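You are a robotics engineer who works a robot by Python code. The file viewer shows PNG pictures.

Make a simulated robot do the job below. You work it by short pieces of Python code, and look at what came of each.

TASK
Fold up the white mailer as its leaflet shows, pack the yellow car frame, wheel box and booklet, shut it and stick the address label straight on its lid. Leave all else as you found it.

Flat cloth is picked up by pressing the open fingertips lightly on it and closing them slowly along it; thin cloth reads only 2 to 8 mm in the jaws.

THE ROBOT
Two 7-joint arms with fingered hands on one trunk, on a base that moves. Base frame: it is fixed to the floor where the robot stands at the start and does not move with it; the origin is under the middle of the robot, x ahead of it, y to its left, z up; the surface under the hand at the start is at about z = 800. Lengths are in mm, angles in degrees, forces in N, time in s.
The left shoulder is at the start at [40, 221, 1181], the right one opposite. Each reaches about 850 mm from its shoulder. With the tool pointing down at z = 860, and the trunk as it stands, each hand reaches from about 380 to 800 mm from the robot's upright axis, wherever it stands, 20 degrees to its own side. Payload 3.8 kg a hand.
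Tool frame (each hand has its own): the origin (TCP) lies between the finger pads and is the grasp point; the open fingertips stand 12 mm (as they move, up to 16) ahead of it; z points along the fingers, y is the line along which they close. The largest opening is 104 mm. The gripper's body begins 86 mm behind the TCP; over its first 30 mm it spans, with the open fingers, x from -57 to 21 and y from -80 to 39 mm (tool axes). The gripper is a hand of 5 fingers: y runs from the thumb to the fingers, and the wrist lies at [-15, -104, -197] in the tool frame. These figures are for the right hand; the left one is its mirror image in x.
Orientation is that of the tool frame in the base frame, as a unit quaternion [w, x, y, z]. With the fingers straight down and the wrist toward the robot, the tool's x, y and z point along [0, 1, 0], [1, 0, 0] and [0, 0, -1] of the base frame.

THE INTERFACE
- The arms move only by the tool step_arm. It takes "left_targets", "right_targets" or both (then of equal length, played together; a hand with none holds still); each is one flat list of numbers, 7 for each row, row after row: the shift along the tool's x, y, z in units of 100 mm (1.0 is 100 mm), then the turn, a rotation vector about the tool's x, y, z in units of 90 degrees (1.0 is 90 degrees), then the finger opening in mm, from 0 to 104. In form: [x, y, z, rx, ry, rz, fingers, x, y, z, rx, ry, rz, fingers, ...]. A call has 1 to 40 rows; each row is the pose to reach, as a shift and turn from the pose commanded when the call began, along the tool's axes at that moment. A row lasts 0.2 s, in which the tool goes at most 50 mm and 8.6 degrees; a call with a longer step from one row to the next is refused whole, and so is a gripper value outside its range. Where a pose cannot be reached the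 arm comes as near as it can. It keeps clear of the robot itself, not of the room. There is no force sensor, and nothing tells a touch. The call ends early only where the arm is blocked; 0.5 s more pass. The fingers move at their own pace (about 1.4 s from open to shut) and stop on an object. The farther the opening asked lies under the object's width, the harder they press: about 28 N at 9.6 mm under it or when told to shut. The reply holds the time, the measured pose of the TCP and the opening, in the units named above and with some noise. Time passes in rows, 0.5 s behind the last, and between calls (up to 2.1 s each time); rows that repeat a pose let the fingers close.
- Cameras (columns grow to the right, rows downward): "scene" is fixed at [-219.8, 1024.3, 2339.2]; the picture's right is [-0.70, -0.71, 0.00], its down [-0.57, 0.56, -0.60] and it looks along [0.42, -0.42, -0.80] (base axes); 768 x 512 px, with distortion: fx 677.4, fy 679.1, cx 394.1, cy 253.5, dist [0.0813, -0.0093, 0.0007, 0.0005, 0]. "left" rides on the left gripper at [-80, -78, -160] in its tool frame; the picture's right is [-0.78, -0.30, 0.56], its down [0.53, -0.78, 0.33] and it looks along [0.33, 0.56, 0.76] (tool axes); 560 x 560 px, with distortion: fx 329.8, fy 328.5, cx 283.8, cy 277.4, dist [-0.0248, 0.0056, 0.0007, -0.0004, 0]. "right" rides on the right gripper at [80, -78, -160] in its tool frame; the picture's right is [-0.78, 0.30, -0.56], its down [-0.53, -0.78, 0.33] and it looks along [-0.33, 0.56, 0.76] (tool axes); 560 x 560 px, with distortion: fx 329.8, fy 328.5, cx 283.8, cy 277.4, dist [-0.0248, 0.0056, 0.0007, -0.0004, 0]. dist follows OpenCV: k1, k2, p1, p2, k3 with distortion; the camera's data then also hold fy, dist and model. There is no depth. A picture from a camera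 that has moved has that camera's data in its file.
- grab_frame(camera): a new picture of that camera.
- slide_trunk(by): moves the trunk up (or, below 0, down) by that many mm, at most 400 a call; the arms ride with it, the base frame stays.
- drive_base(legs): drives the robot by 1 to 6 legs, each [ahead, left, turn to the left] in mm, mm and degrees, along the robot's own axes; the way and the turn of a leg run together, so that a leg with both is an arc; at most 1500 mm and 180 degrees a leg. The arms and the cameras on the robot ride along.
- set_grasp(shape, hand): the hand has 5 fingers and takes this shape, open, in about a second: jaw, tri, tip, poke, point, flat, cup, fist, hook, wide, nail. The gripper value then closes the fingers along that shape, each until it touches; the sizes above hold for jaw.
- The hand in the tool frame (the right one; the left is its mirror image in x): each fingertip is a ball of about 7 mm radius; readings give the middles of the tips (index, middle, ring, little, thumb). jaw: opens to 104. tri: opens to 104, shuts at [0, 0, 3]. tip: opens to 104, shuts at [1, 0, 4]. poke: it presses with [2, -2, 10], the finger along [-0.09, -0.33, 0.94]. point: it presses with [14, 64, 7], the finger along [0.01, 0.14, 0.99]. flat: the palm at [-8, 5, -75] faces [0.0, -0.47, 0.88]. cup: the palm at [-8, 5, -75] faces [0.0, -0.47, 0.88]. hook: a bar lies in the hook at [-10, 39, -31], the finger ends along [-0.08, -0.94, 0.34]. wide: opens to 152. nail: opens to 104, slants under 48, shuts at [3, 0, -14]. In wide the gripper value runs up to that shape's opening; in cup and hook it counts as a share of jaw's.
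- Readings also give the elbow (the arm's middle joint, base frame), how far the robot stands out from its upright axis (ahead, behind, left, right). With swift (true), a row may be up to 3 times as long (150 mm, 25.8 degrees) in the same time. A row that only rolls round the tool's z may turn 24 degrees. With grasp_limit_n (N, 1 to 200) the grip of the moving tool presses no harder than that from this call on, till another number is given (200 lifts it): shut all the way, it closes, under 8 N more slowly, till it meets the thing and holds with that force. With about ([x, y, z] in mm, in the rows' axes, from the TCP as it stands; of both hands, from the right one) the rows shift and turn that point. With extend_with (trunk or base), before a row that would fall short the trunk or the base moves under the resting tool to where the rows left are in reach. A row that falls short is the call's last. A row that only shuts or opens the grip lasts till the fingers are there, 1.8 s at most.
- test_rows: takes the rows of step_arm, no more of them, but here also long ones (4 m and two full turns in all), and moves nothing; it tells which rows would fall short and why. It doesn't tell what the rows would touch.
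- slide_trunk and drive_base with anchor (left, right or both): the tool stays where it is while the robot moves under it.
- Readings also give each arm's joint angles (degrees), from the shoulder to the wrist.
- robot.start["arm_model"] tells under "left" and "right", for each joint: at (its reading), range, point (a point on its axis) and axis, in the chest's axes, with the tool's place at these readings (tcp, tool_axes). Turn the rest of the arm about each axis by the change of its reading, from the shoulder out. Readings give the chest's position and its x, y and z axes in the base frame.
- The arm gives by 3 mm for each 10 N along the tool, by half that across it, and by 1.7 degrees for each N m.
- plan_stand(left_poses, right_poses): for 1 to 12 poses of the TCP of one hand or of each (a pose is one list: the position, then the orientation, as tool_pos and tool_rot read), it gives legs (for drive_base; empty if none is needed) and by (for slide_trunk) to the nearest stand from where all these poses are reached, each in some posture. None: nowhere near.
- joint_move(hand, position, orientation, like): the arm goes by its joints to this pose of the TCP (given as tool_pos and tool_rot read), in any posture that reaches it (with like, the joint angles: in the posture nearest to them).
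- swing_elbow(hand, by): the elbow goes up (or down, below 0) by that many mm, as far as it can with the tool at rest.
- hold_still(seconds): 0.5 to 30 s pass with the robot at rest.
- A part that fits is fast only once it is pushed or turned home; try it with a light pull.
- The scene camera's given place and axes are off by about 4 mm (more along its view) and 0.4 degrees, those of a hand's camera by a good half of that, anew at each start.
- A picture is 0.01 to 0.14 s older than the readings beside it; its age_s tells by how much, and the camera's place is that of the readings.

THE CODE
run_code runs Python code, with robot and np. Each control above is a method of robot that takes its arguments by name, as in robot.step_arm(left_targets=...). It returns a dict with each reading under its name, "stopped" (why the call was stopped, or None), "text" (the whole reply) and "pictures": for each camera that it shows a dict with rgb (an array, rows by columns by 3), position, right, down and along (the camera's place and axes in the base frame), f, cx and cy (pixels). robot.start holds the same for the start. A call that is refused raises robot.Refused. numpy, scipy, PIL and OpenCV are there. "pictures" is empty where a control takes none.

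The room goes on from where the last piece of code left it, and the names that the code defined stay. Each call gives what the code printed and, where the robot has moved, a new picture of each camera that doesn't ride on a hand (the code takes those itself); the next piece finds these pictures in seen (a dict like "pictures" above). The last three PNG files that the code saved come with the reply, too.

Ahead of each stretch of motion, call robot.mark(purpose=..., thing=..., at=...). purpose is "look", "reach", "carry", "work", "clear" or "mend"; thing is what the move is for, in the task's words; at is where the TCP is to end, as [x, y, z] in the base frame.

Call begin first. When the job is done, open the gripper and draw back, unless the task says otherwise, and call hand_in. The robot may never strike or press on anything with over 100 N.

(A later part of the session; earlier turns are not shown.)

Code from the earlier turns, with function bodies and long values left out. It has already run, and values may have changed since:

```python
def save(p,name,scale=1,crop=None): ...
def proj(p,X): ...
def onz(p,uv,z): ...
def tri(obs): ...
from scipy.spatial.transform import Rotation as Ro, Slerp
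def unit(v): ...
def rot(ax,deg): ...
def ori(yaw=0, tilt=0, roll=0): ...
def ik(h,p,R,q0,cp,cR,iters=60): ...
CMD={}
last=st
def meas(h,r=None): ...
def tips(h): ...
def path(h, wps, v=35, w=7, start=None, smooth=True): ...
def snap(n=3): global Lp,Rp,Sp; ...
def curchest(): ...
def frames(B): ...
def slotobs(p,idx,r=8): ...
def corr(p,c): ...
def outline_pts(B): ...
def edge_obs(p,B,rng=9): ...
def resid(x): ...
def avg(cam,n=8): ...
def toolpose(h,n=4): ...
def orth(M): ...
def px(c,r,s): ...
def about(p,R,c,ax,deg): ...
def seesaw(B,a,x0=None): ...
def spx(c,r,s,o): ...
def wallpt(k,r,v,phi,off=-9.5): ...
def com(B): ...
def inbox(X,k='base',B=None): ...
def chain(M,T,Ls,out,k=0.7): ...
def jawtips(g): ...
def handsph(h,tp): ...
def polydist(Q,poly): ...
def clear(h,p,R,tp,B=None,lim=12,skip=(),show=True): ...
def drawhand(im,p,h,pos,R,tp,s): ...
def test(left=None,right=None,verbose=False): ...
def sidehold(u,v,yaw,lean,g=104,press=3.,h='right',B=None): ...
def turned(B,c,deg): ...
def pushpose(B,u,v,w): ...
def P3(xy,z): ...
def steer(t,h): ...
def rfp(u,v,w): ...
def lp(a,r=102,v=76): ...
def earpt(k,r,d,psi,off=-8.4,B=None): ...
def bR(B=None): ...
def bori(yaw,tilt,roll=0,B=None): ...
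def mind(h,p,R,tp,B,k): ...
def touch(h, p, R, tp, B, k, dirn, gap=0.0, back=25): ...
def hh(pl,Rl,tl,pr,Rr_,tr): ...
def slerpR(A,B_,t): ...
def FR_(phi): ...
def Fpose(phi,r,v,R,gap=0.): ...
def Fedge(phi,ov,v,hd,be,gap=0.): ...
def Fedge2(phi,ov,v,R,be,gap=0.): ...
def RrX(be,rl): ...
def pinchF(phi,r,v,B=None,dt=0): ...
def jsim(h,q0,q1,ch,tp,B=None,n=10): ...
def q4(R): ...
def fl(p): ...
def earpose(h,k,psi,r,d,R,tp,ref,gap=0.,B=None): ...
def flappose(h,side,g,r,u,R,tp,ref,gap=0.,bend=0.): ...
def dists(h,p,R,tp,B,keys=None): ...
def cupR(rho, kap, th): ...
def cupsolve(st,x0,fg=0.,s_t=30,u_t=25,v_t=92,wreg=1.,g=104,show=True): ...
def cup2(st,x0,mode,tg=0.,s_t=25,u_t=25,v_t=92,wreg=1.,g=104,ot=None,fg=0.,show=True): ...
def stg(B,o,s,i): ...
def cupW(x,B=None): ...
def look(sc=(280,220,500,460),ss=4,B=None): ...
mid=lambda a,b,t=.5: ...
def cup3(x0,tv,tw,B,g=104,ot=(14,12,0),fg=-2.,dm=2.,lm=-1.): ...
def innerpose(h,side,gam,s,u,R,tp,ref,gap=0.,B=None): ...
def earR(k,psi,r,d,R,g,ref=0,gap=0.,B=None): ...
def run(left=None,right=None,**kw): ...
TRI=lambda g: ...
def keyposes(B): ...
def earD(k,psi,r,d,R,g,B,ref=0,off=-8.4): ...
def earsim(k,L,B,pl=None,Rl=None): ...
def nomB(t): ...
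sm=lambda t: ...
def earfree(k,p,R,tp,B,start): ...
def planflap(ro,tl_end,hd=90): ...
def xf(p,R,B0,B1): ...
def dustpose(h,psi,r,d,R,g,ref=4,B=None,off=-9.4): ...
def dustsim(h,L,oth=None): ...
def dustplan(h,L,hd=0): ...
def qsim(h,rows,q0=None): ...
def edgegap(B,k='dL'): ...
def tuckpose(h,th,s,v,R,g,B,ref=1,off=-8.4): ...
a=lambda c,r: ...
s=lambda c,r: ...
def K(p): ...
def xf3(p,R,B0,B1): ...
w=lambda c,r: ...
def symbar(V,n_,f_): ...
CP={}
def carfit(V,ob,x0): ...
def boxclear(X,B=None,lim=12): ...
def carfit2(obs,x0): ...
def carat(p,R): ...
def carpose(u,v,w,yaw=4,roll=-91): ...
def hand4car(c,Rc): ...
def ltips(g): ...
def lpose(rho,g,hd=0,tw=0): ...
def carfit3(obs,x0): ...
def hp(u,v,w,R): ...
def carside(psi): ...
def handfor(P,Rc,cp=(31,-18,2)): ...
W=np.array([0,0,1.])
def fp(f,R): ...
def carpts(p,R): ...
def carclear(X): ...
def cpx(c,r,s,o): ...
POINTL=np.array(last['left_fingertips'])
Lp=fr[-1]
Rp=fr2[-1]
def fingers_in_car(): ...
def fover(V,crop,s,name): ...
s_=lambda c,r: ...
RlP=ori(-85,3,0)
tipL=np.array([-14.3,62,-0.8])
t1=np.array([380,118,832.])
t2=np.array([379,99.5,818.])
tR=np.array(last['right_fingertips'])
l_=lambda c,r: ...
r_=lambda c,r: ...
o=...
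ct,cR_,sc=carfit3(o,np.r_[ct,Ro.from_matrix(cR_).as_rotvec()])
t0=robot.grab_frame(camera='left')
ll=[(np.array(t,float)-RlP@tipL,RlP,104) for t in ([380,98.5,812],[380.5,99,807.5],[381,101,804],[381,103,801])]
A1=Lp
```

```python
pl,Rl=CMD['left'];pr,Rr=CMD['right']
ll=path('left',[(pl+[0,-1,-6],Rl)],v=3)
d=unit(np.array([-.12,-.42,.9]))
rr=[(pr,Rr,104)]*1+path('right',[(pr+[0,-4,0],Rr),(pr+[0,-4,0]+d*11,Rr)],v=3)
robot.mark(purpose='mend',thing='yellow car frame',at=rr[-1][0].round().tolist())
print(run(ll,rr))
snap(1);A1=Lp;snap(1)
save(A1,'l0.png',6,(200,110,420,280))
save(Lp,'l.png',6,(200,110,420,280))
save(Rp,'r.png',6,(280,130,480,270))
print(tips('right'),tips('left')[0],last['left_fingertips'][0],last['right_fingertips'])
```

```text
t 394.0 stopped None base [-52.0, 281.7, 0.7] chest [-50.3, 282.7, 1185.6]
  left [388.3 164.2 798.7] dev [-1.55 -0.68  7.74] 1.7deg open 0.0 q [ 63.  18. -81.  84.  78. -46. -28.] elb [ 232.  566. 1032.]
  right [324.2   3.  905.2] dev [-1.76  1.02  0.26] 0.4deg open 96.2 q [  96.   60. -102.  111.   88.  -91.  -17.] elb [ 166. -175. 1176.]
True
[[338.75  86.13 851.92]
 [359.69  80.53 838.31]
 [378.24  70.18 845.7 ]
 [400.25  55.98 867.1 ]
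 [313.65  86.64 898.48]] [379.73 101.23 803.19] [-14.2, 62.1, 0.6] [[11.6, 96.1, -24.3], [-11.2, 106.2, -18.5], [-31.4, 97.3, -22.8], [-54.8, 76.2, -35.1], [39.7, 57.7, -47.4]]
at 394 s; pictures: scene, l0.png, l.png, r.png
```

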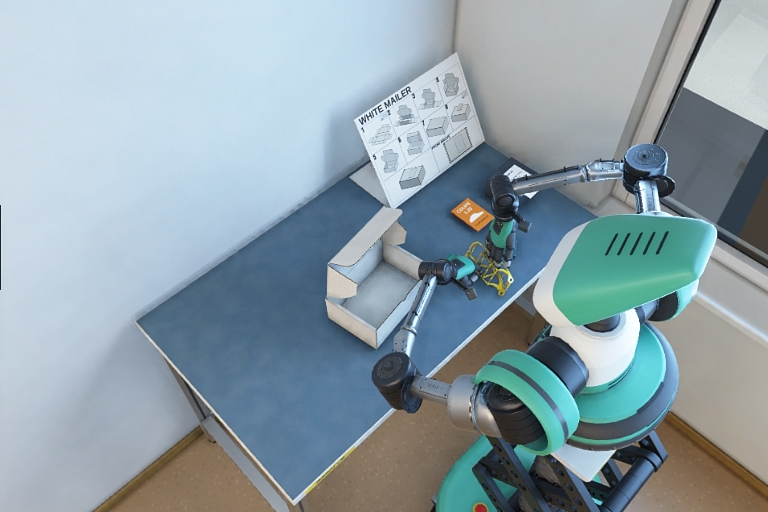

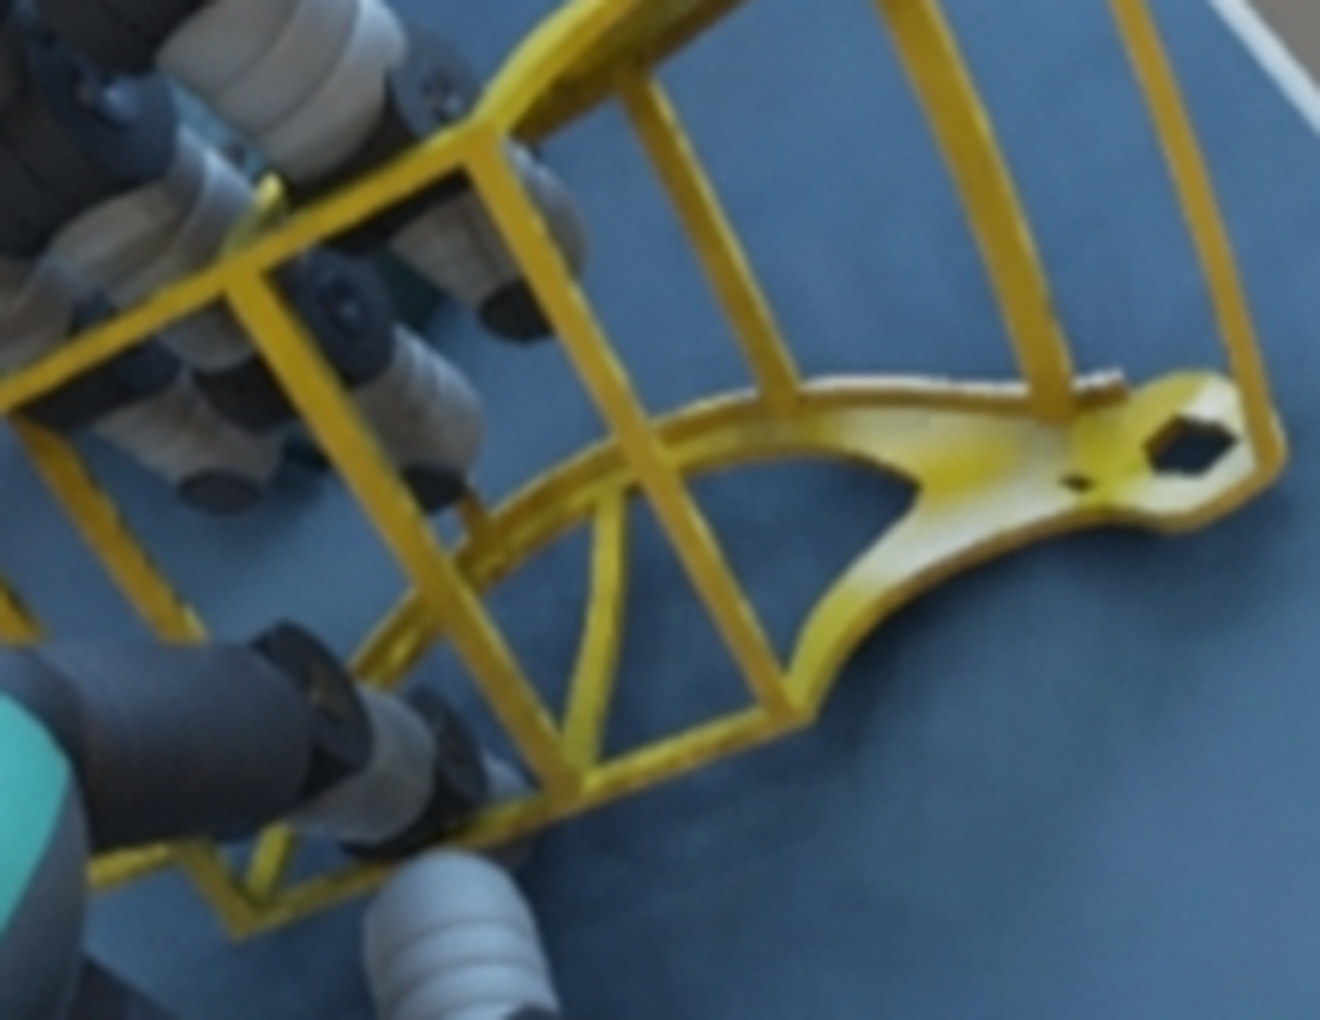

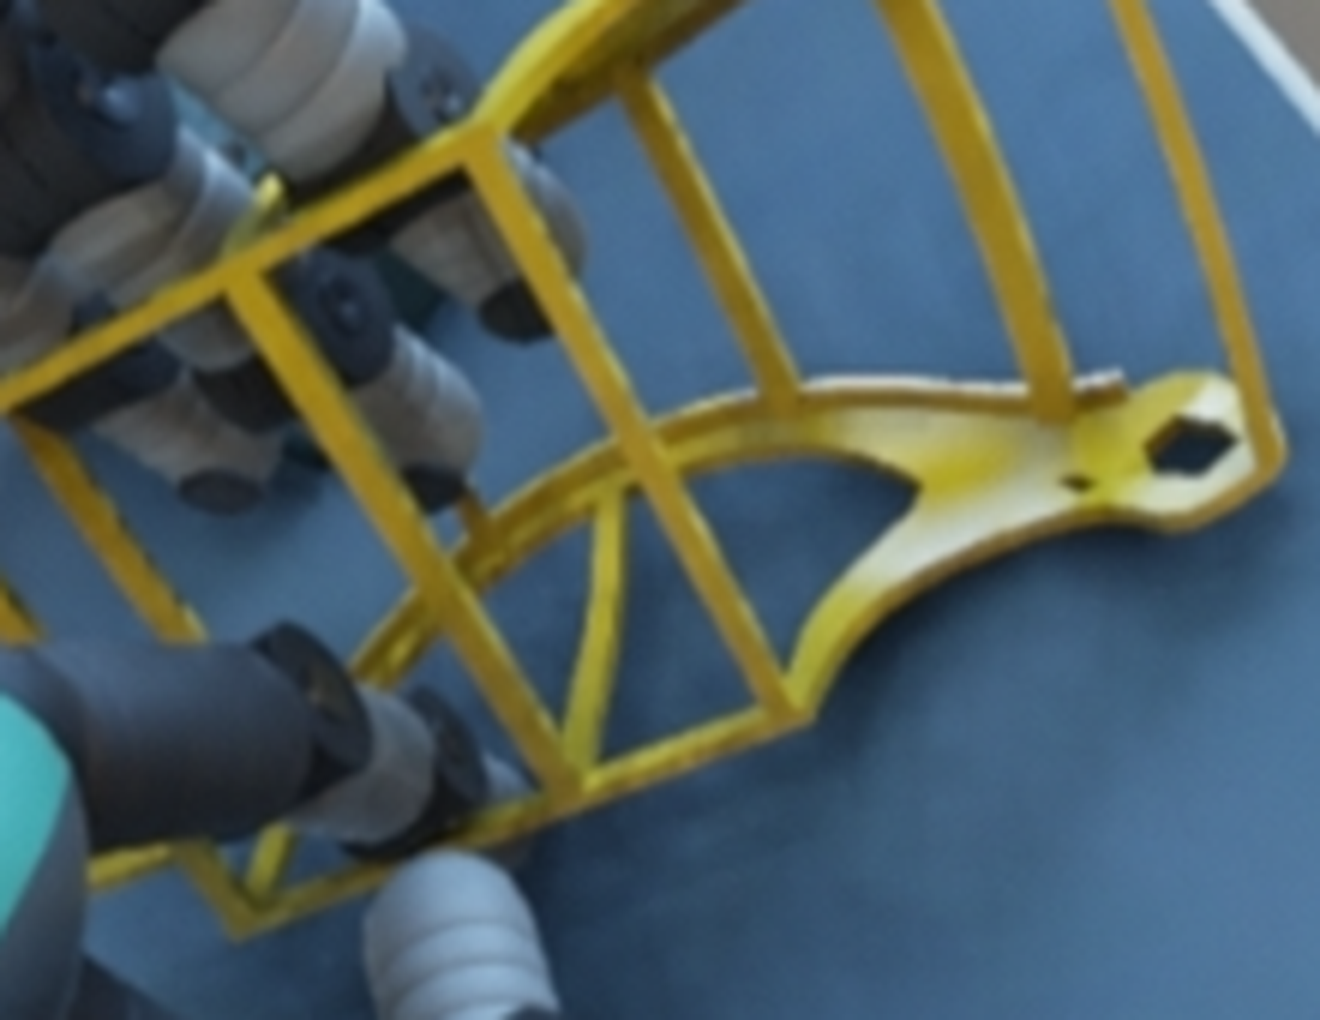

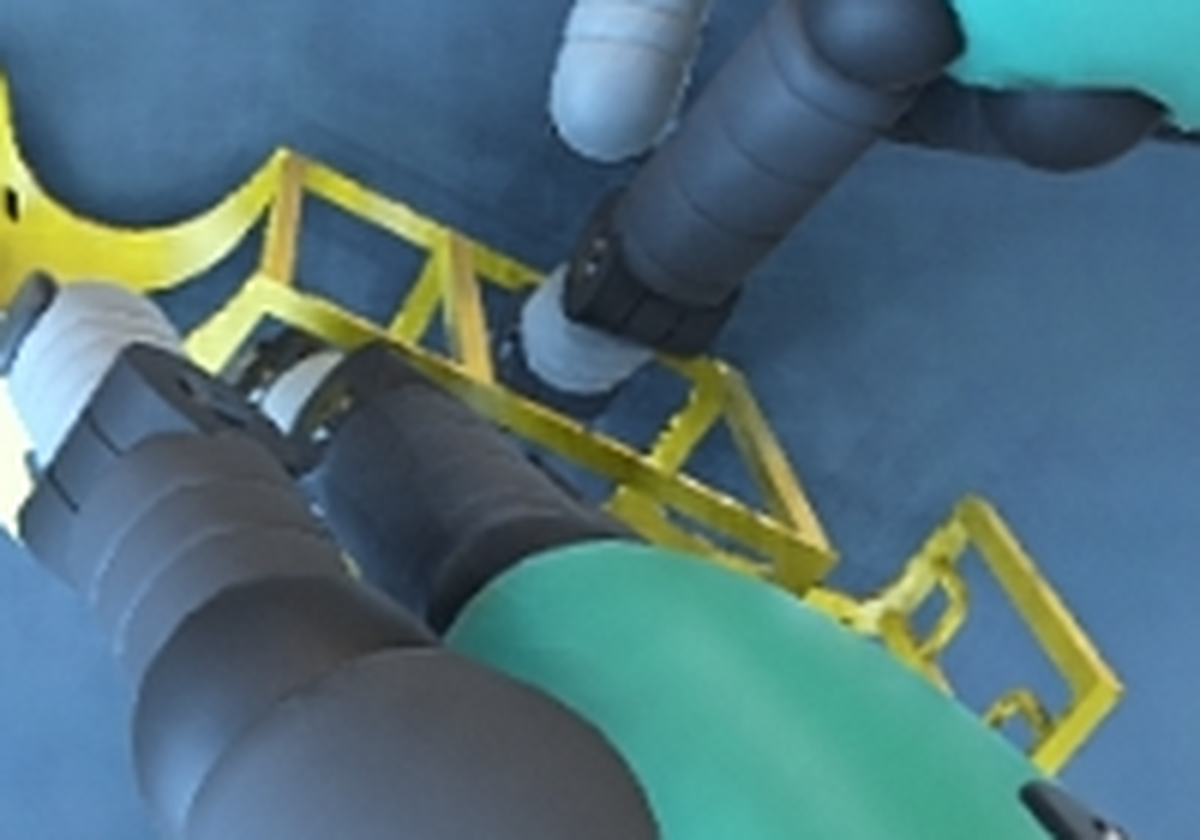

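```python
l_=lambda c,r:cpx(c,r,6,(200,110));r_=lambda c,r:cpx(c,r,6,(280,130))
o=[(Lp,'sillRF',l_(480,140)),(Lp,'BbotF',l_(238,275)),(Lp,'sillR',l_(797,712)),(Lp,'Bbot',l_(570,797)),(Lp,'sillF',l_(243,925)),(Lp,'bootN',l_(1050,408)),(Lp,'rrN',l_(783,402)),(Lp,'Btop',l_(612,485)),
(Rp,'sillRF',r_(268,290)),(Rp,'sillR',r_(288,162)),(Rp,'sillFF',r_(820,560)),(Rp,'noseF',r_(1108,688)),(Rp,'noseN',r_(972,508)),(Rp,'sillF',r_(718,372)),(Rp,'Bbot',r_(452,245))]
ct,cR_,sc=carfit3(o,np.r_[ct,Ro.from_matrix(cR_).as_rotvec()])
print(ct,cR_)
for k in ('sillR','Bbot','sillF','sillRF','BbotF','sillFF','frN','front','Btop'): print(k,(cR_@(CP[k]*sc)+ct).round(1),end='; ')
print()
for k,v in fingers_in_car().items(): print(k,v.round(0).tolist())
pm,Rm=meas('left')
# left index joints in the tool frame from the pictures (axle caps, moved to the finger's axis)
for nm,a_,b_ in (('PIP',l_(320,695),r_(597,258)),('DIP',l_(450,760),r_(510,350))):
    X,e=tri([(Lp,a_),(Rp,b_)]);print(nm,X,e,'tool',Rm.T@(X-pm),'car',cR_.T@(X-ct))
print('tip car',cR_.T@(tips('left')[0]-ct),'thumb',tips('left')[4])
```

```text
res [ 0.9 -1.9 -2.1  2.2  0.1  1.5 -2.6  1.  -0.1  2.6 -1.  -2.7  0.6 -1.3 -3.4  3.1 -3.  -1.4 -1.9  0.1 -1.1 -2.7 -2.2  2.6 -2.6  0.3  0.9 -0.2  0.7  0.6] scale 1.025
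[361.57 104.21 841.72] [[-0.16 -0.98 -0.09]
 [-0.28  0.13 -0.95]
 [ 0.95 -0.12 -0.3 ]]
sillR [341.  115.6 808.1]; Bbot [366.5 111.7 812.7]; sillF [406.2 106.9 815.9]; sillRF [331.   97.8 868.3]; BbotF [357.   94.7 870.2]; sillFF [396.1  88.8 877. ]; frN [363.6  68.  812.2]; front [439.9  81.6 814.3]; Btop [354.4  69.8 807.9]; 
index [[102.0, -1.0, -0.0], [58.0, 6.0, -1.0], [33.0, 13.0, 7.0], [18.0, 19.0, 16.0]]
middle [[95.0, -19.0, 7.0], [49.0, -10.0, 15.0], [22.0, -5.0, 20.0], [4.0, -1.0, 24.0]]
ring [[96.0, -38.0, 12.0], [52.0, -31.0, 14.0], [26.0, -26.0, 22.0], [11.0, -21.0, 30.0]]
little [[103.0, -55.0, 18.0], [65.0, -53.0, 18.0], [44.0, -50.0, 26.0], [31.0, -48.0, 35.0]]
PIP [373.79 112.75 842.81] [0.9, 0.9] tool [-19.07  53.39 -39.87] car [ -3.29 -11.02  -9.54]
DIP [376.24 101.2  816.06] [0.7, 0.7] tool [-17.68  62.87 -12.25] car [-25.76 -11.63   9.15]
tip car [-38.5  -13.47  12.62] thumb [373.4  134.56 828.11]
at 394 s; pictures: none, as the robot has not moved
```

```python
prm,Rrm=meas('right');pr,Rr=CMD['right'];pl,Rl=CMD['left']
hook=cR_@[28,-6,19]+ct; hk=Rrm.T@(hook-prm)
sill0=cR_@[-31,-14,1]+ct; Lten=np.linalg.norm(hook-sill0);print(hook,sill0,Lten,unit(hook-sill0))
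sT0=Rm.T@(sill0-pm);print('sill in left tool',sT0)
sT=np.array([-12,45,-30.])
axl=unit(np.array([-0.99,0.13,0]));zc=unit(np.array([-0.13,-0.99,0]))
def tug(S,tl,hd,th,lean,gap=0,ax=0.2):
    Rl_=ori(hd,tl,0);pl_=np.asarray(S,float)-Rl_@sT
    d=unit(np.cos(np.radians(th))*W+np.sin(np.radians(th))*zc+ax*axl)
    Rr_=rot(axl,-lean)@Rr
    if (Rr_@[-15,-104,-197])[1]>(Rr@[-15,-104,-197])[1]: Rr_=rot(axl,lean)@Rr
    return (pl_,Rl_),(S+d*(Lten+gap)-Rr_@hk,Rr_),d
ch=curchest()
for S,tl,hd,th,lean in (([365,125,865],25,-82,35,18),([360,130,870],20,-80,40,23),([365,125,875],28,-82,32,15)):
    a_,b_,d=tug(np.array(S,float),tl,hd,th,lean)
    r=ik('right',*b_,last['right_joint angles'],*ch);r2=ik('left',*a_,last['left_joint angles'],*ch)
    print(clear('left',*a_,POINTL,lim=35,show=False),r[0].round(),round(r[2]),'elb',r[3][3].round(),r2[0].round(),round(r2[2]),'tip',a_[0]+a_[1]@tipL,d)
```

```text
[361.34  77.5  863.34] [380.13 110.1  813.81] 62.20128616033593 [-0.3  -0.52  0.8 ]
sill in left tool [-13.   54.2 -10.7]
{'F': ('palm', 33), 'eFR': ('palm', 33), 'oR': ('palm', 33), 'table': ('index3', 34)} [ 86.  73. -85. 117.  97. -85. -27.] 27 elb [ 105. -208. 1165.] [ 50.  26. -73.  93.  86. -32. -43.] 49 tip [366.58  97.2  845.72] [-0.27 -0.53  0.8 ]
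{} [ 81.  77. -81. 117. 100. -82. -31.] 27 elb [  88. -215. 1162.] [ 53.  28. -75.  98.  75. -34. -27.] 46 tip [362.24 104.03 848.38] [-0.28 -0.6   0.75]
{'F': ('palm', 34), 'oR': ('palm', 35)} [ 91.  71. -88. 117.  98. -88. -24.] 27 elb [ 116. -204. 1173.] [ 49.  26. -71.  93.  90. -31. -47.] 49 tip [366.72  96.24 857.2 ] [-0.26 -0.49  0.83]
at 394 s; pictures: none, as the robot has not moved
```

```python
S=np.array([365,125,865.])
a_,b_,dP=tug(S,25,-82,35,18,gap=-3)
plm,Rlm=meas('left')
ll=path('left',[(pl+[0,0,8],Rl,None,8),a_],v=12,w=3.5)
rr=[(pr,Rr,104)]+path('right',[b_],v=12,w=3.5)
n=max(len(ll),len(rr))
ll=[ll[0]]+path('left',[a_],start=ll[0][:2],v=np.linalg.norm(a_[0]-ll[0][0])/7+1e-3,w=99)
rr=[(pr,Rr,104)]+path('right',[b_],v=np.linalg.norm(b_[0]-pr)/7+1e-3,w=99)
for x,y in zip(ll,rr):
    hk_=y[0]+y[1]@hk; print([round(float(np.linalg.norm(hk_-(x[0]+x[1]@s__))),1) for s__ in (sT0,sT)],clear('left',x[0],x[1],POINTL,lim=20,show=False))
print(qsim('right',rr));test(ll,rr)
```

```text
[64.3, 57.9] {'F': ('palm', 19), 'oR': ('palm', 19), 'table': ('index3', -7)}
[63.2, 56.8] {'table': ('index3', -2)}
[62.6, 56.1] {'table': ('index3', 4)}
[62.4, 55.9] {'table': ('index3', 10)}
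[62.7, 56.1] {'table': ('index3', 16)}
[63.2, 56.7] {}
[64.1, 57.8] {}
[65.3, 59.2] {}
('emax 0 mmin 24 dq 2', array([ 88.,  73., -88., 116.,  98., -84., -27.]))
left 8 rows: every row is in reach
right 8 rows: every row is in reach
at 394 s; pictures: scene
```

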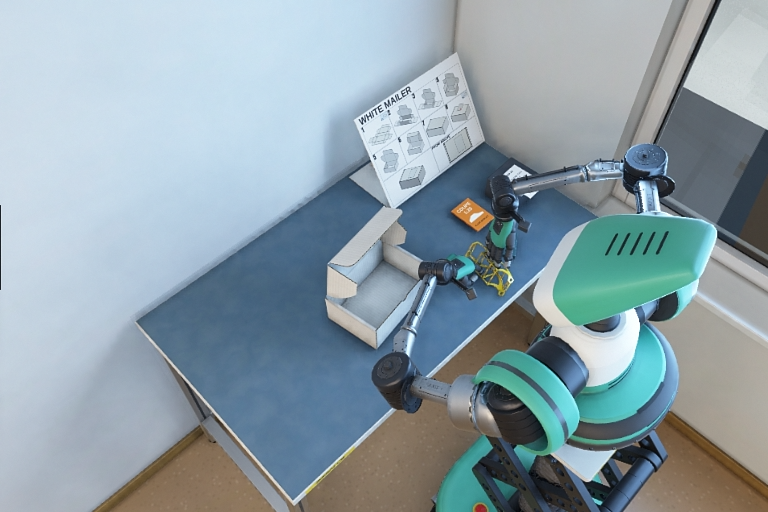

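```python
robot.mark(purpose='mend',thing='yellow car frame',at=rr[-1][0].round().tolist())
print(run(ll,rr))
snap(1);A1=Lp;snap(1)
save(Lp,'l.png',5,(190,110,460,310))
save(Rp,'r.png',5,(230,105,490,290))
save(Sp,'s.png',14,(455,222,535,298))
print(tips('right'),tips('left')[0],last['left_fingertips'][0],last['right_fingertips'])
```

```text
t 396.2 stopped None base [-52.0, 281.6, 0.7] chest [-48.7, 283.6, 1187.5]
  left [371.1 156.6 817.5] dev [-1.87  2.1  -1.29] 0.3deg open 0.0 q [ 52.  26. -74.  93.  87. -31. -42.] elb [189. 608. 997.]
  right [309.9  11.3 928.4] dev [-0.44  1.12  0.54] 0.5deg open 96.2 q [ 96.  73. -96. 117.  99. -82. -27.] elb [ 110. -206. 1177.]
True
[[326.98 106.92 904.35]
 [348.97 106.09 892.5 ]
 [368.44  91.6  893.57]
 [388.19  72.58 912.51]
 [300.12  93.07 947.63]] [364.45  98.8  843.79] [-14.4, 62.2, -0.1] [[12.0, 96.3, -24.4], [-10.7, 106.1, -20.7], [-33.4, 97.5, -21.6], [-54.8, 76.4, -36.0], [39.7, 57.7, -47.4]]
at 396 s; pictures: scene, l.png, r.png, s.png
```

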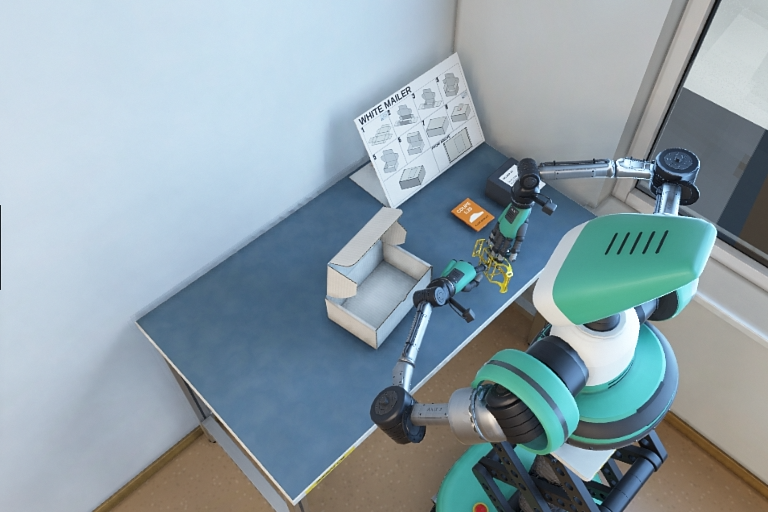

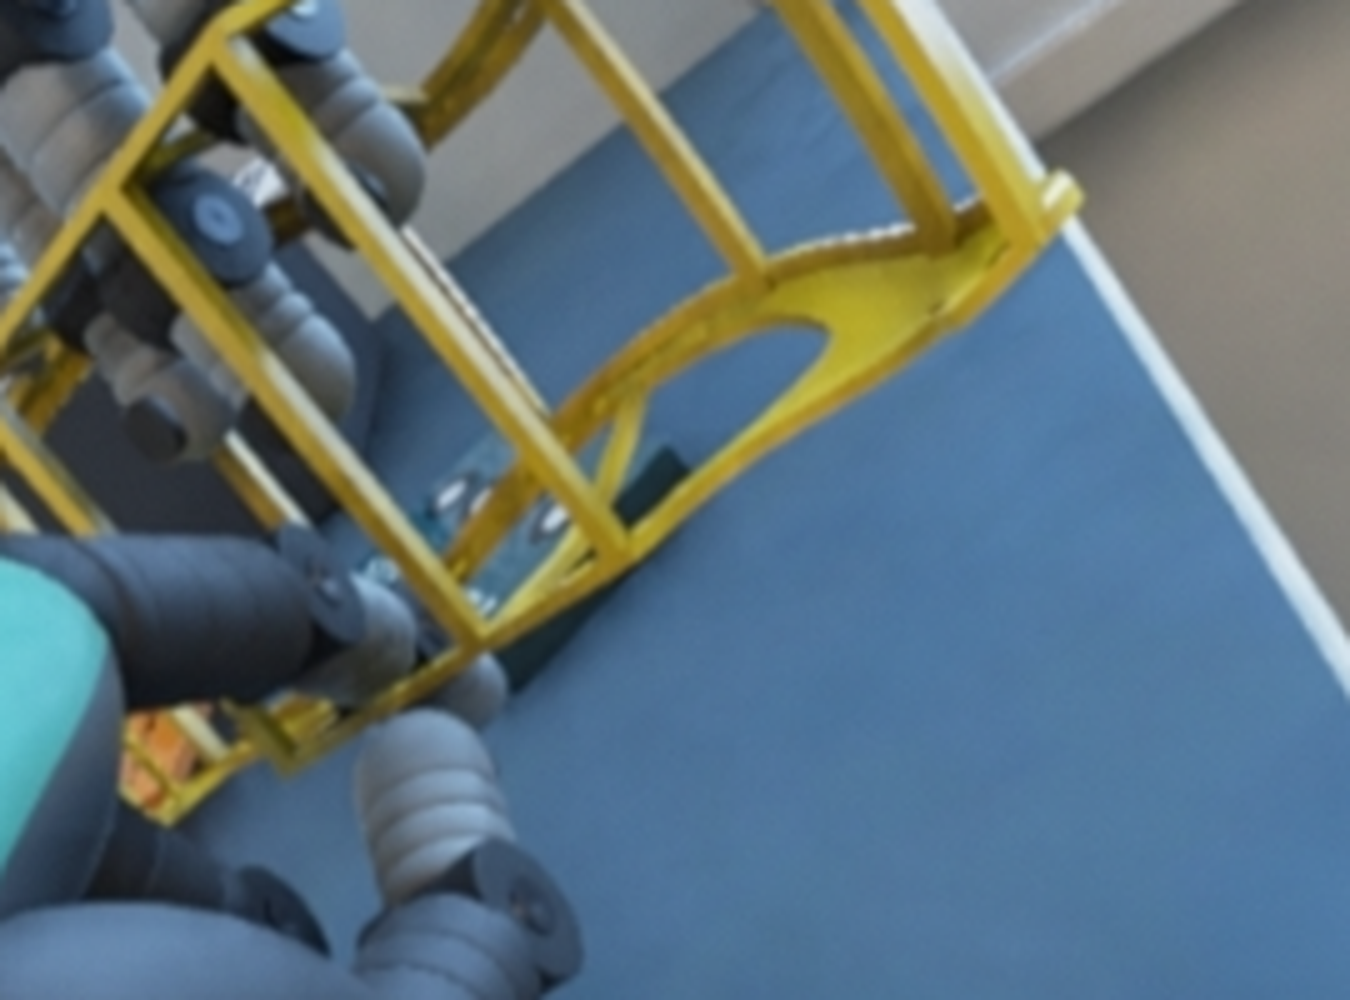

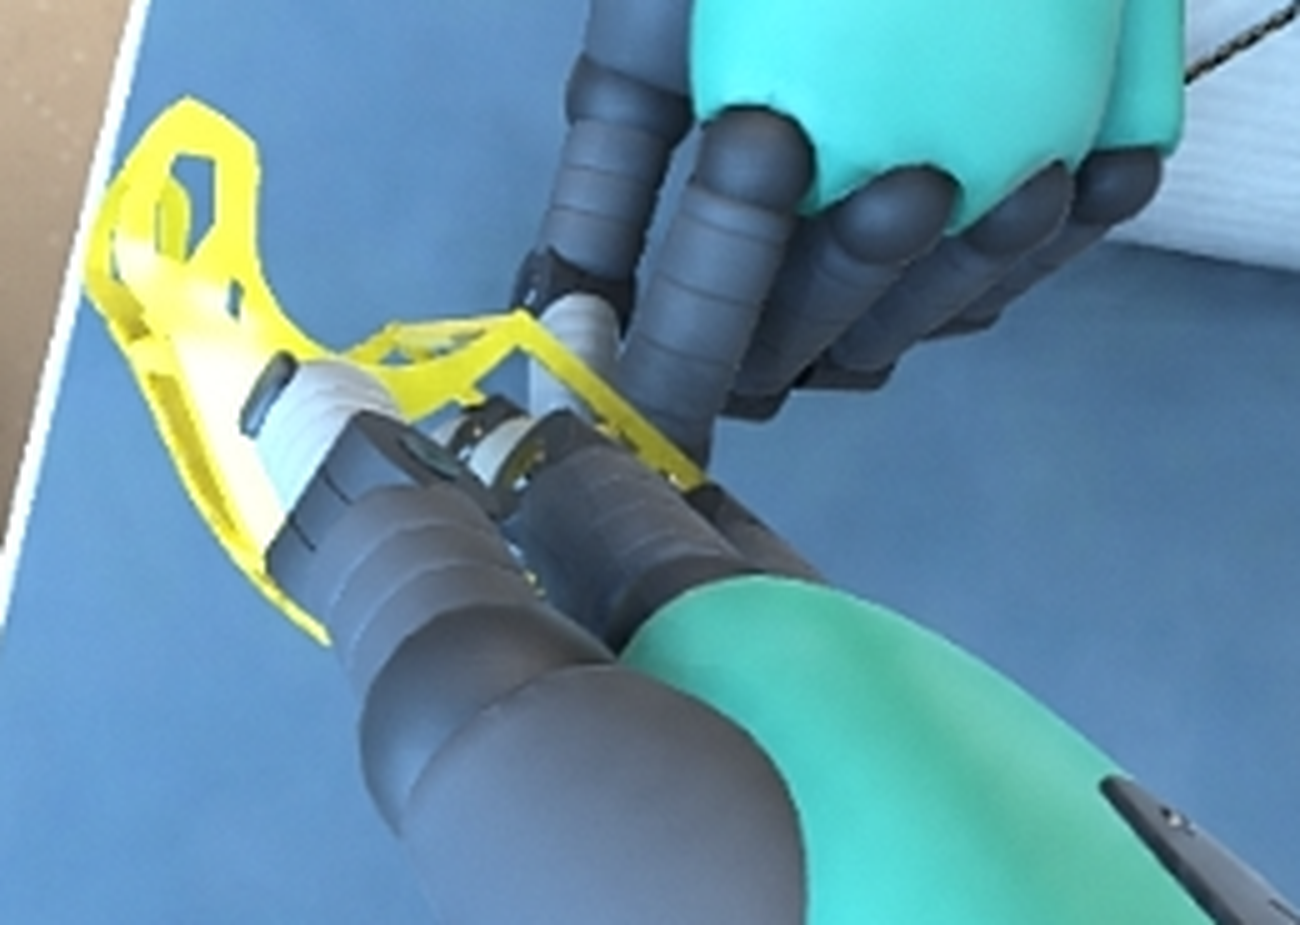

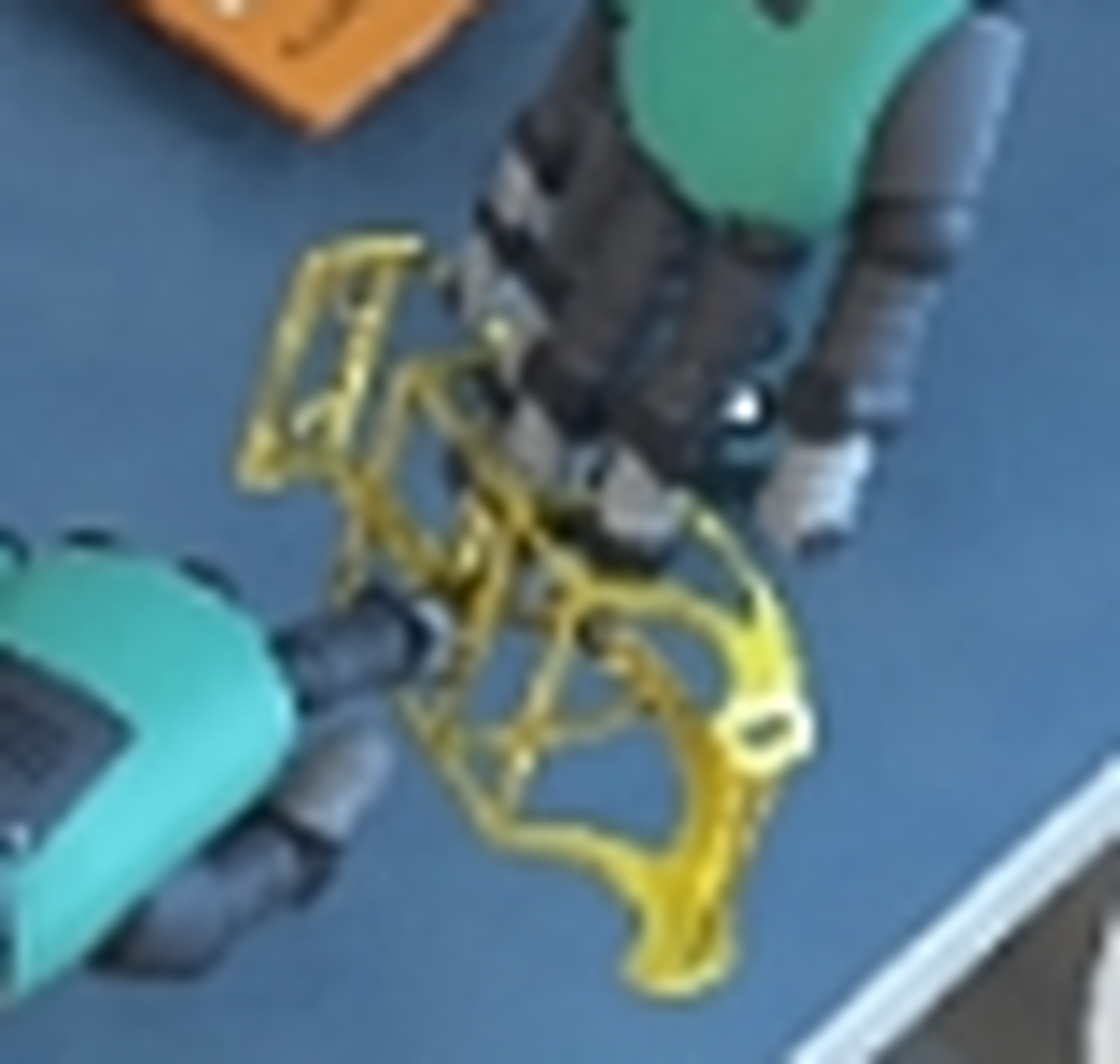

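```python
l_=lambda c,r:cpx(c,r,5,(190,110));r_=lambda c,r:cpx(c,r,5,(230,105))
o=[(Lp,'sillRF',l_(215,45)),(Lp,'BbotF',l_(108,200)),(Lp,'sillR',l_(622,552)),(Lp,'Bbot',l_(482,640)),(Lp,'sillF',l_(290,765)),(Lp,'bootN',l_(945,243)),(Lp,'rrN',l_(755,280)),(Lp,'Btop',l_(635,390)),
(Rp,'sillRF',r_(520,320)),(Rp,'sillR',r_(392,332)),(Rp,'tailF',r_(185,108)),
(Sp,'sillRF',s_(580,595)),(Sp,'sillR',s_(495,825)),(Sp,'BbotF',s_(510,520)),(Sp,'Bbot',s_(440,750)),(Sp,'sillFF',s_(412,378)),(Sp,'noseF',s_(315,260)),(Sp,'noseN',s_(255,470))]
ct,cR_,sc=carfit3(o,np.r_[ct+[-10,10,45],Ro.from_matrix(cR_).as_rotvec()])
print(ct,cR_)
for k in ('sillR','Bbot','sillF','sillRF','BbotF','sillFF','frN','front','Btop','tailN'): print(k,(cR_@(CP[k]*sc)+ct).round(1),end='; ')
print()
for k,v in fingers_in_car().items(): print(k,v.round(0).tolist())
pm,Rm=meas('left')
LF=np.array([[-9,27,-78],[-11,53,-40],[-12,63,-12],[-14,62,0.]])
print('left finger in car',((LF@Rm.T+pm-ct)@cR_).round())
for y in (-10,-15,-20,-25): print(y,Rm.T@(cR_@[-31,y,1]+ct-pm))
```

```text
res [ 2.9 -2.3  1.4  0.9  2.4  2.2 -2.5  1.4  0.8  1.2 -4.5 -2.5  0.4 -1.  -1.8  1.5 -2.4  1.5 -0.5  1.4  1.1 -3.3 -0.  -0.2 -0.1  0.7 -0.1 -1.  -0.8 -0.9 -0.3
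 -1.   0.8 -1.1 -0.2  0.6] scale 1.003
[346.34 119.3  889.73] [[ 0.04 -0.93 -0.37]
 [-0.26  0.35 -0.9 ]
 [ 0.96  0.13 -0.23]]
sillR [321.2 135.5 862.9]; Bbot [345.1 126.2 860.8]; sillF [381.4 113.  853.9]; sillRF [323.6 119.  922.8]; BbotF [347.3 110.4 918.1]; sillFF [383.8  96.3 914.8]; frN [332.9  85.  862.4]; front [406.6  81.6 844.6]; Btop [323.7  88.8 860.6]; tailN [275.8 148.9 870.4]; 
index [[103.0, 9.0, 28.0], [61.0, 12.0, 12.0], [34.0, 14.0, 11.0], [17.0, 16.0, 15.0]]
middle [[98.0, -11.0, 28.0], [52.0, -9.0, 19.0], [25.0, -8.0, 14.0], [6.0, -7.0, 10.0]]
ring [[101.0, -30.0, 29.0], [57.0, -30.0, 19.0], [30.0, -30.0, 16.0], [12.0, -30.0, 16.0]]
little [[108.0, -47.0, 33.0], [73.0, -49.0, 18.0], [51.0, -51.0, 17.0], [36.0, -52.0, 21.0]]
left finger in car [[ -2.   3. -48.]
 [-14. -17.  -8.]
 [-29. -29.  15.]
 [-38. -30.  22.]]
-10 [-21.4   45.19 -23.99]
-15 [-17.04  47.05 -22.41]
-20 [-12.68  48.91 -20.83]
-25 [ -8.31  50.77 -19.25]
at 396 s; pictures: none, as the robot has not moved
```

```python
pr,Rr=CMD['right']
dP=unit(np.array([-.2,-.48,.85]))
rr=path('right',[(pr+dP*16,Rr)],v=4)
robot.mark(purpose='mend',thing='yellow car frame',at=rr[-1][0].round().tolist())
print(run(None,rr))
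def view3():
    snap(1);snap(1)
    save(Lp,'l.png',5,(170,70,460,310))
    save(Rp,'r.png',5,(230,105,490,290))
    save(Sp,'s.png',14,(455,222,535,298))
    print(tips('right'),tips('left')[0],last['left_fingertips'][0],last['right_fingertips'])
view3()
```

```text
t 397.5 stopped None base [-52.0, 281.6, 0.7] chest [-48.8, 283.6, 1187.5]
  left [371.  156.5 817.3] dev [-1.97  2.   -1.49] 0.4deg open 0.0 q [ 52.  26. -74.  93.  87. -31. -42.] elb [189. 608. 997.]
  right [305.3   3.6 941.7] dev [-1.83  1.13  0.2 ] 0.2deg open 96.2 q [ 97.  75. -95. 118. 100. -84. -27.] elb [ 101. -212. 1179.]
True
[[321.93  99.21 917.31]
 [342.52  97.78 903.73]
 [364.52  89.24 909.88]
 [381.68  63.62 925.69]
 [295.12  85.39 960.63]] [365.    97.6  843.41] [-13.9, 63.2, 0.4] [[12.0, 96.3, -24.4], [-9.9, 106.1, -18.5], [-32.1, 100.5, -26.9], [-53.8, 74.7, -34.9], [39.7, 57.7, -47.4]]
at 398 s; pictures: scene, l.png, r.png, s.png
```

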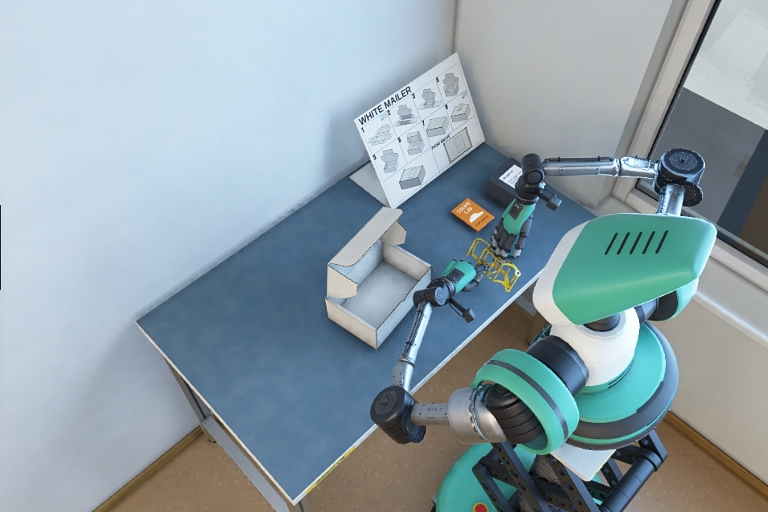

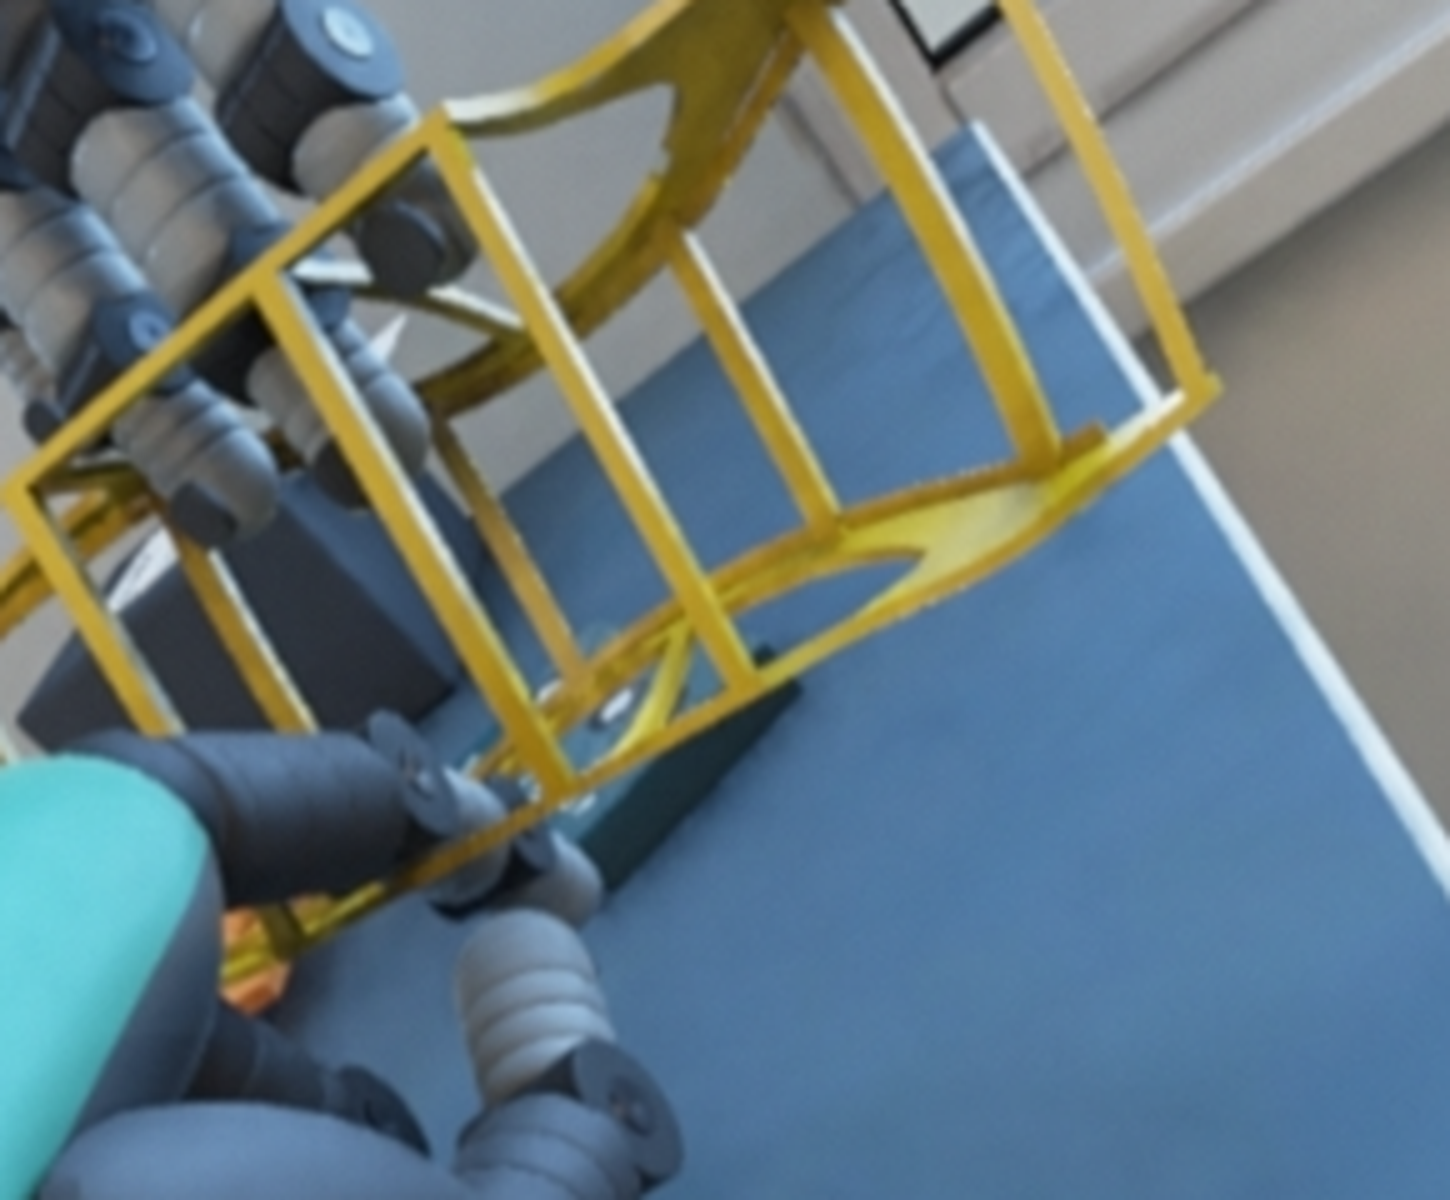

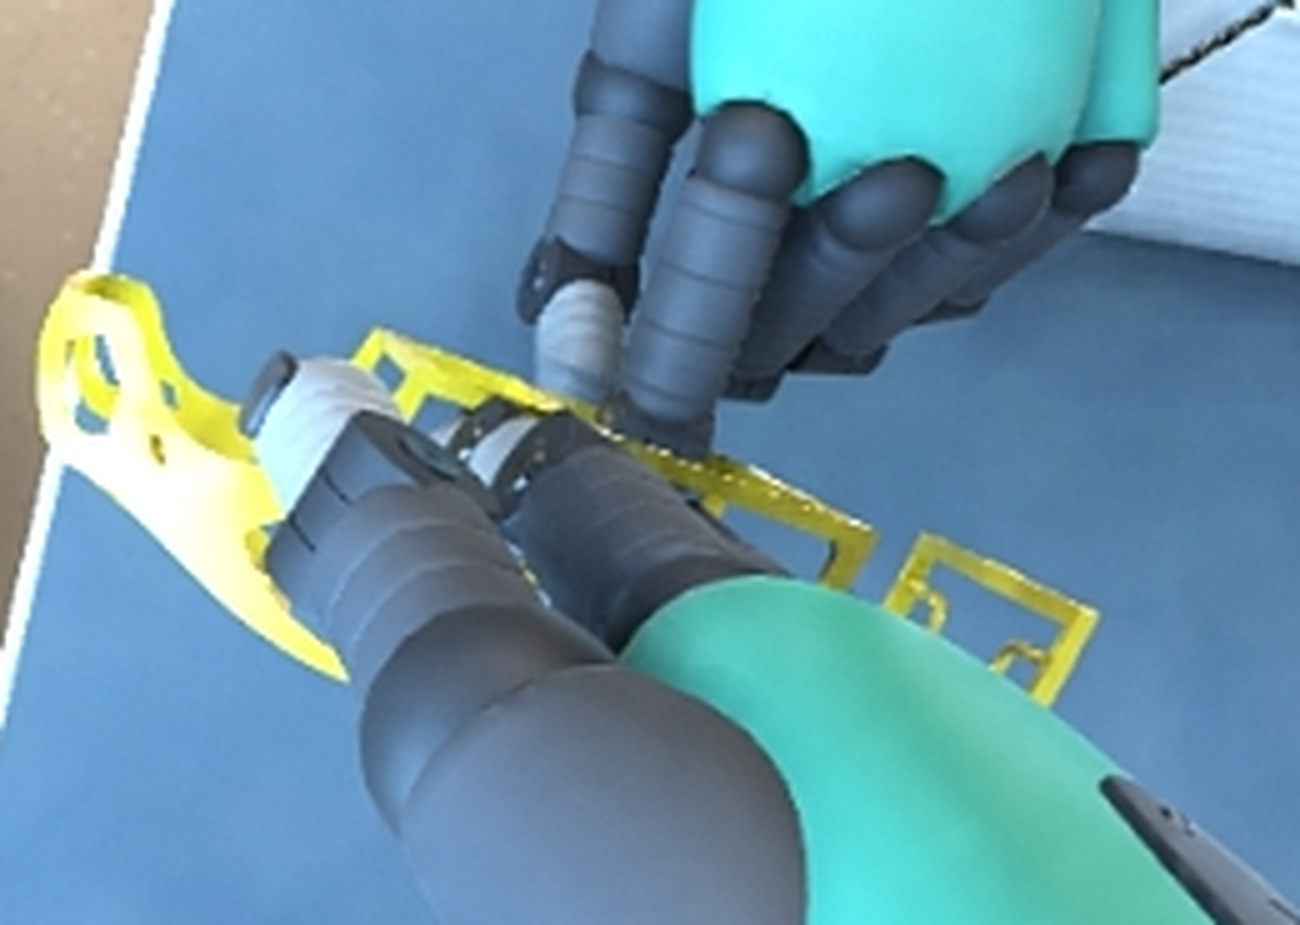

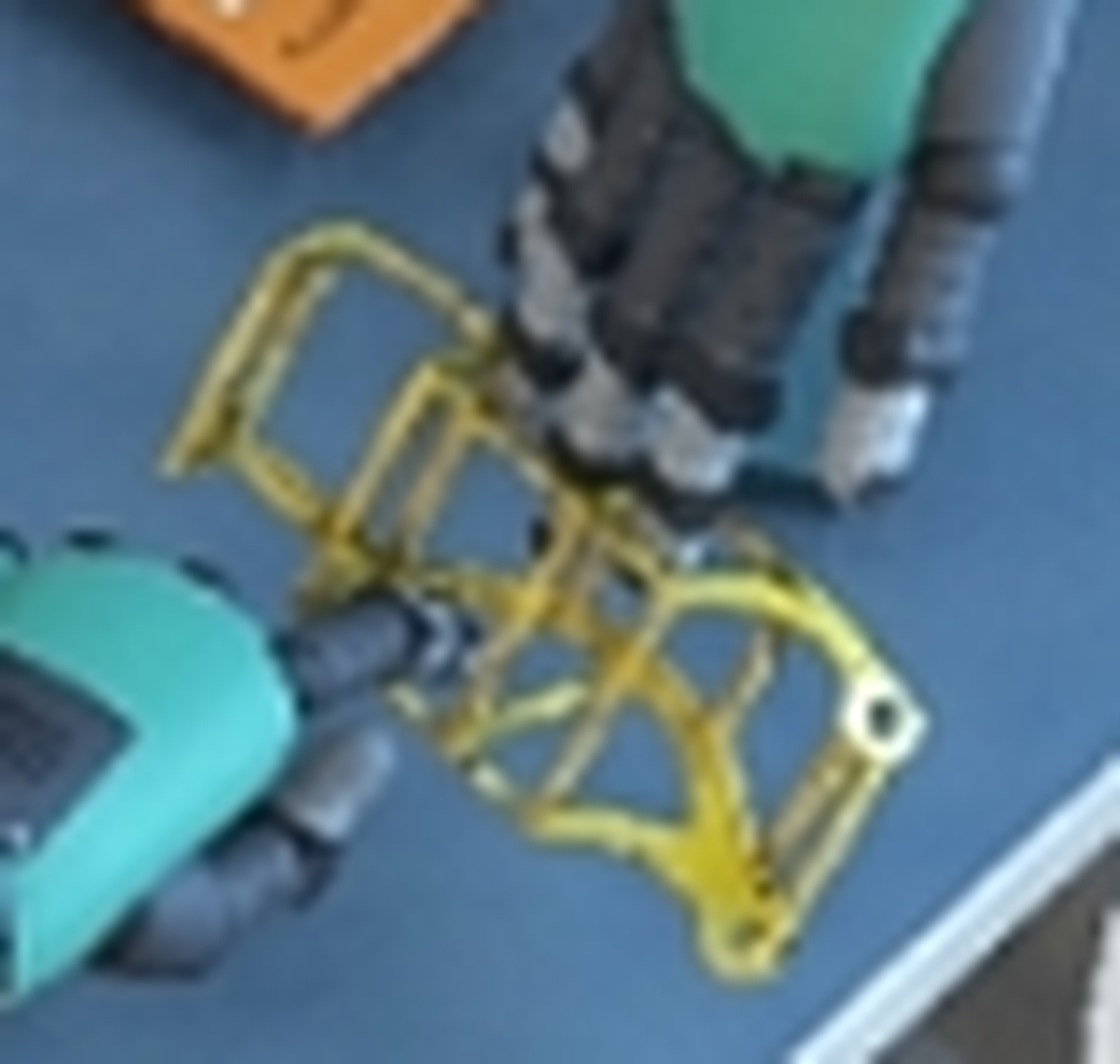

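```python
pr,Rr=CMD['right'];pl,Rl=CMD['left']
dn=np.array([-6,4,-29.])
print(clear('left',pl+dn+[-2,2,-1.5],Rl,POINTL,lim=35,show=False))
S_,N_=handsph('left',POINTL);X=S_[:,:3]@Rl.T+pl+dn;zz=X[:,2]-S_[:,3]-800
print({n:round(float(zz[N_==n].min())) for n in set(N_)})
dP=unit(np.array([-.2,-.5,.84]))
ll=path('left',[(pl+dn,Rl)],v=7.6)
rr=path('right',[(pr+dn+dP*3,Rr,None,7),(pr+dn+dP*19,Rr,None,4)])
print(len(ll),len(rr))
```

```text
{'table': ('index3', 4)}
{np.str_('little3'): 39, np.str_('index3'): 5, np.str_('little2'): 43, np.str_('ring1'): 61, np.str_('thenar'): 20, np.str_('thumb3'): 10, np.str_('index2'): 16, np.str_('ring2'): 49, np.str_('wrist'): 81, np.str_('little1'): 49, np.str_('middle3'): 32, np.str_('thumb2'): 10, np.str_('palm'): 56, np.str_('flange'): 56, np.str_('index1'): 33, np.str_('middle1'): 59, np.str_('middle2'): 38, np.str_('stalk'): 94, np.str_('ring3'): 35, np.str_('camera'): 85}
4 8
at 398 s; pictures: none, as the robot has not moved
```

```python
robot.mark(purpose='mend',thing='yellow car frame',at=rr[-1][0].round().tolist())
print(run(ll,rr))
view3()
```

```text
t 399.8 stopped None base [-52.0, 281.6, 0.7] chest [-48.8, 283.6, 1187.5]
  left [365.8 159.6 789.4] dev [-1.17  1.1  -0.39] 0.3deg open 95.9 q [ 48.  26. -74.  90.  89. -30. -48.] elb [179. 608. 983.]
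  right [295.   -2.5 928. ] dev [-2.32  0.55 -0.5 ] 0.3deg open 96.2 q [ 95.  77. -95. 119.  99. -83. -28.] elb [  88. -214. 1179.]
True
[[311.83  93.13 903.83]
 [333.69  91.54 890.95]
 [354.2   79.34 894.94]
 [373.84  59.47 913.28]
 [284.95  79.27 947.09]] [359.62 101.48 815.17] [-14.1, 62.3, 0.4] [[12.0, 96.3, -24.4], [-11.0, 105.9, -19.4], [-33.4, 98.0, -24.0], [-55.1, 76.4, -37.4], [39.7, 57.7, -47.4]]
at 400 s; pictures: scene, l.png, r.png, s.png
```

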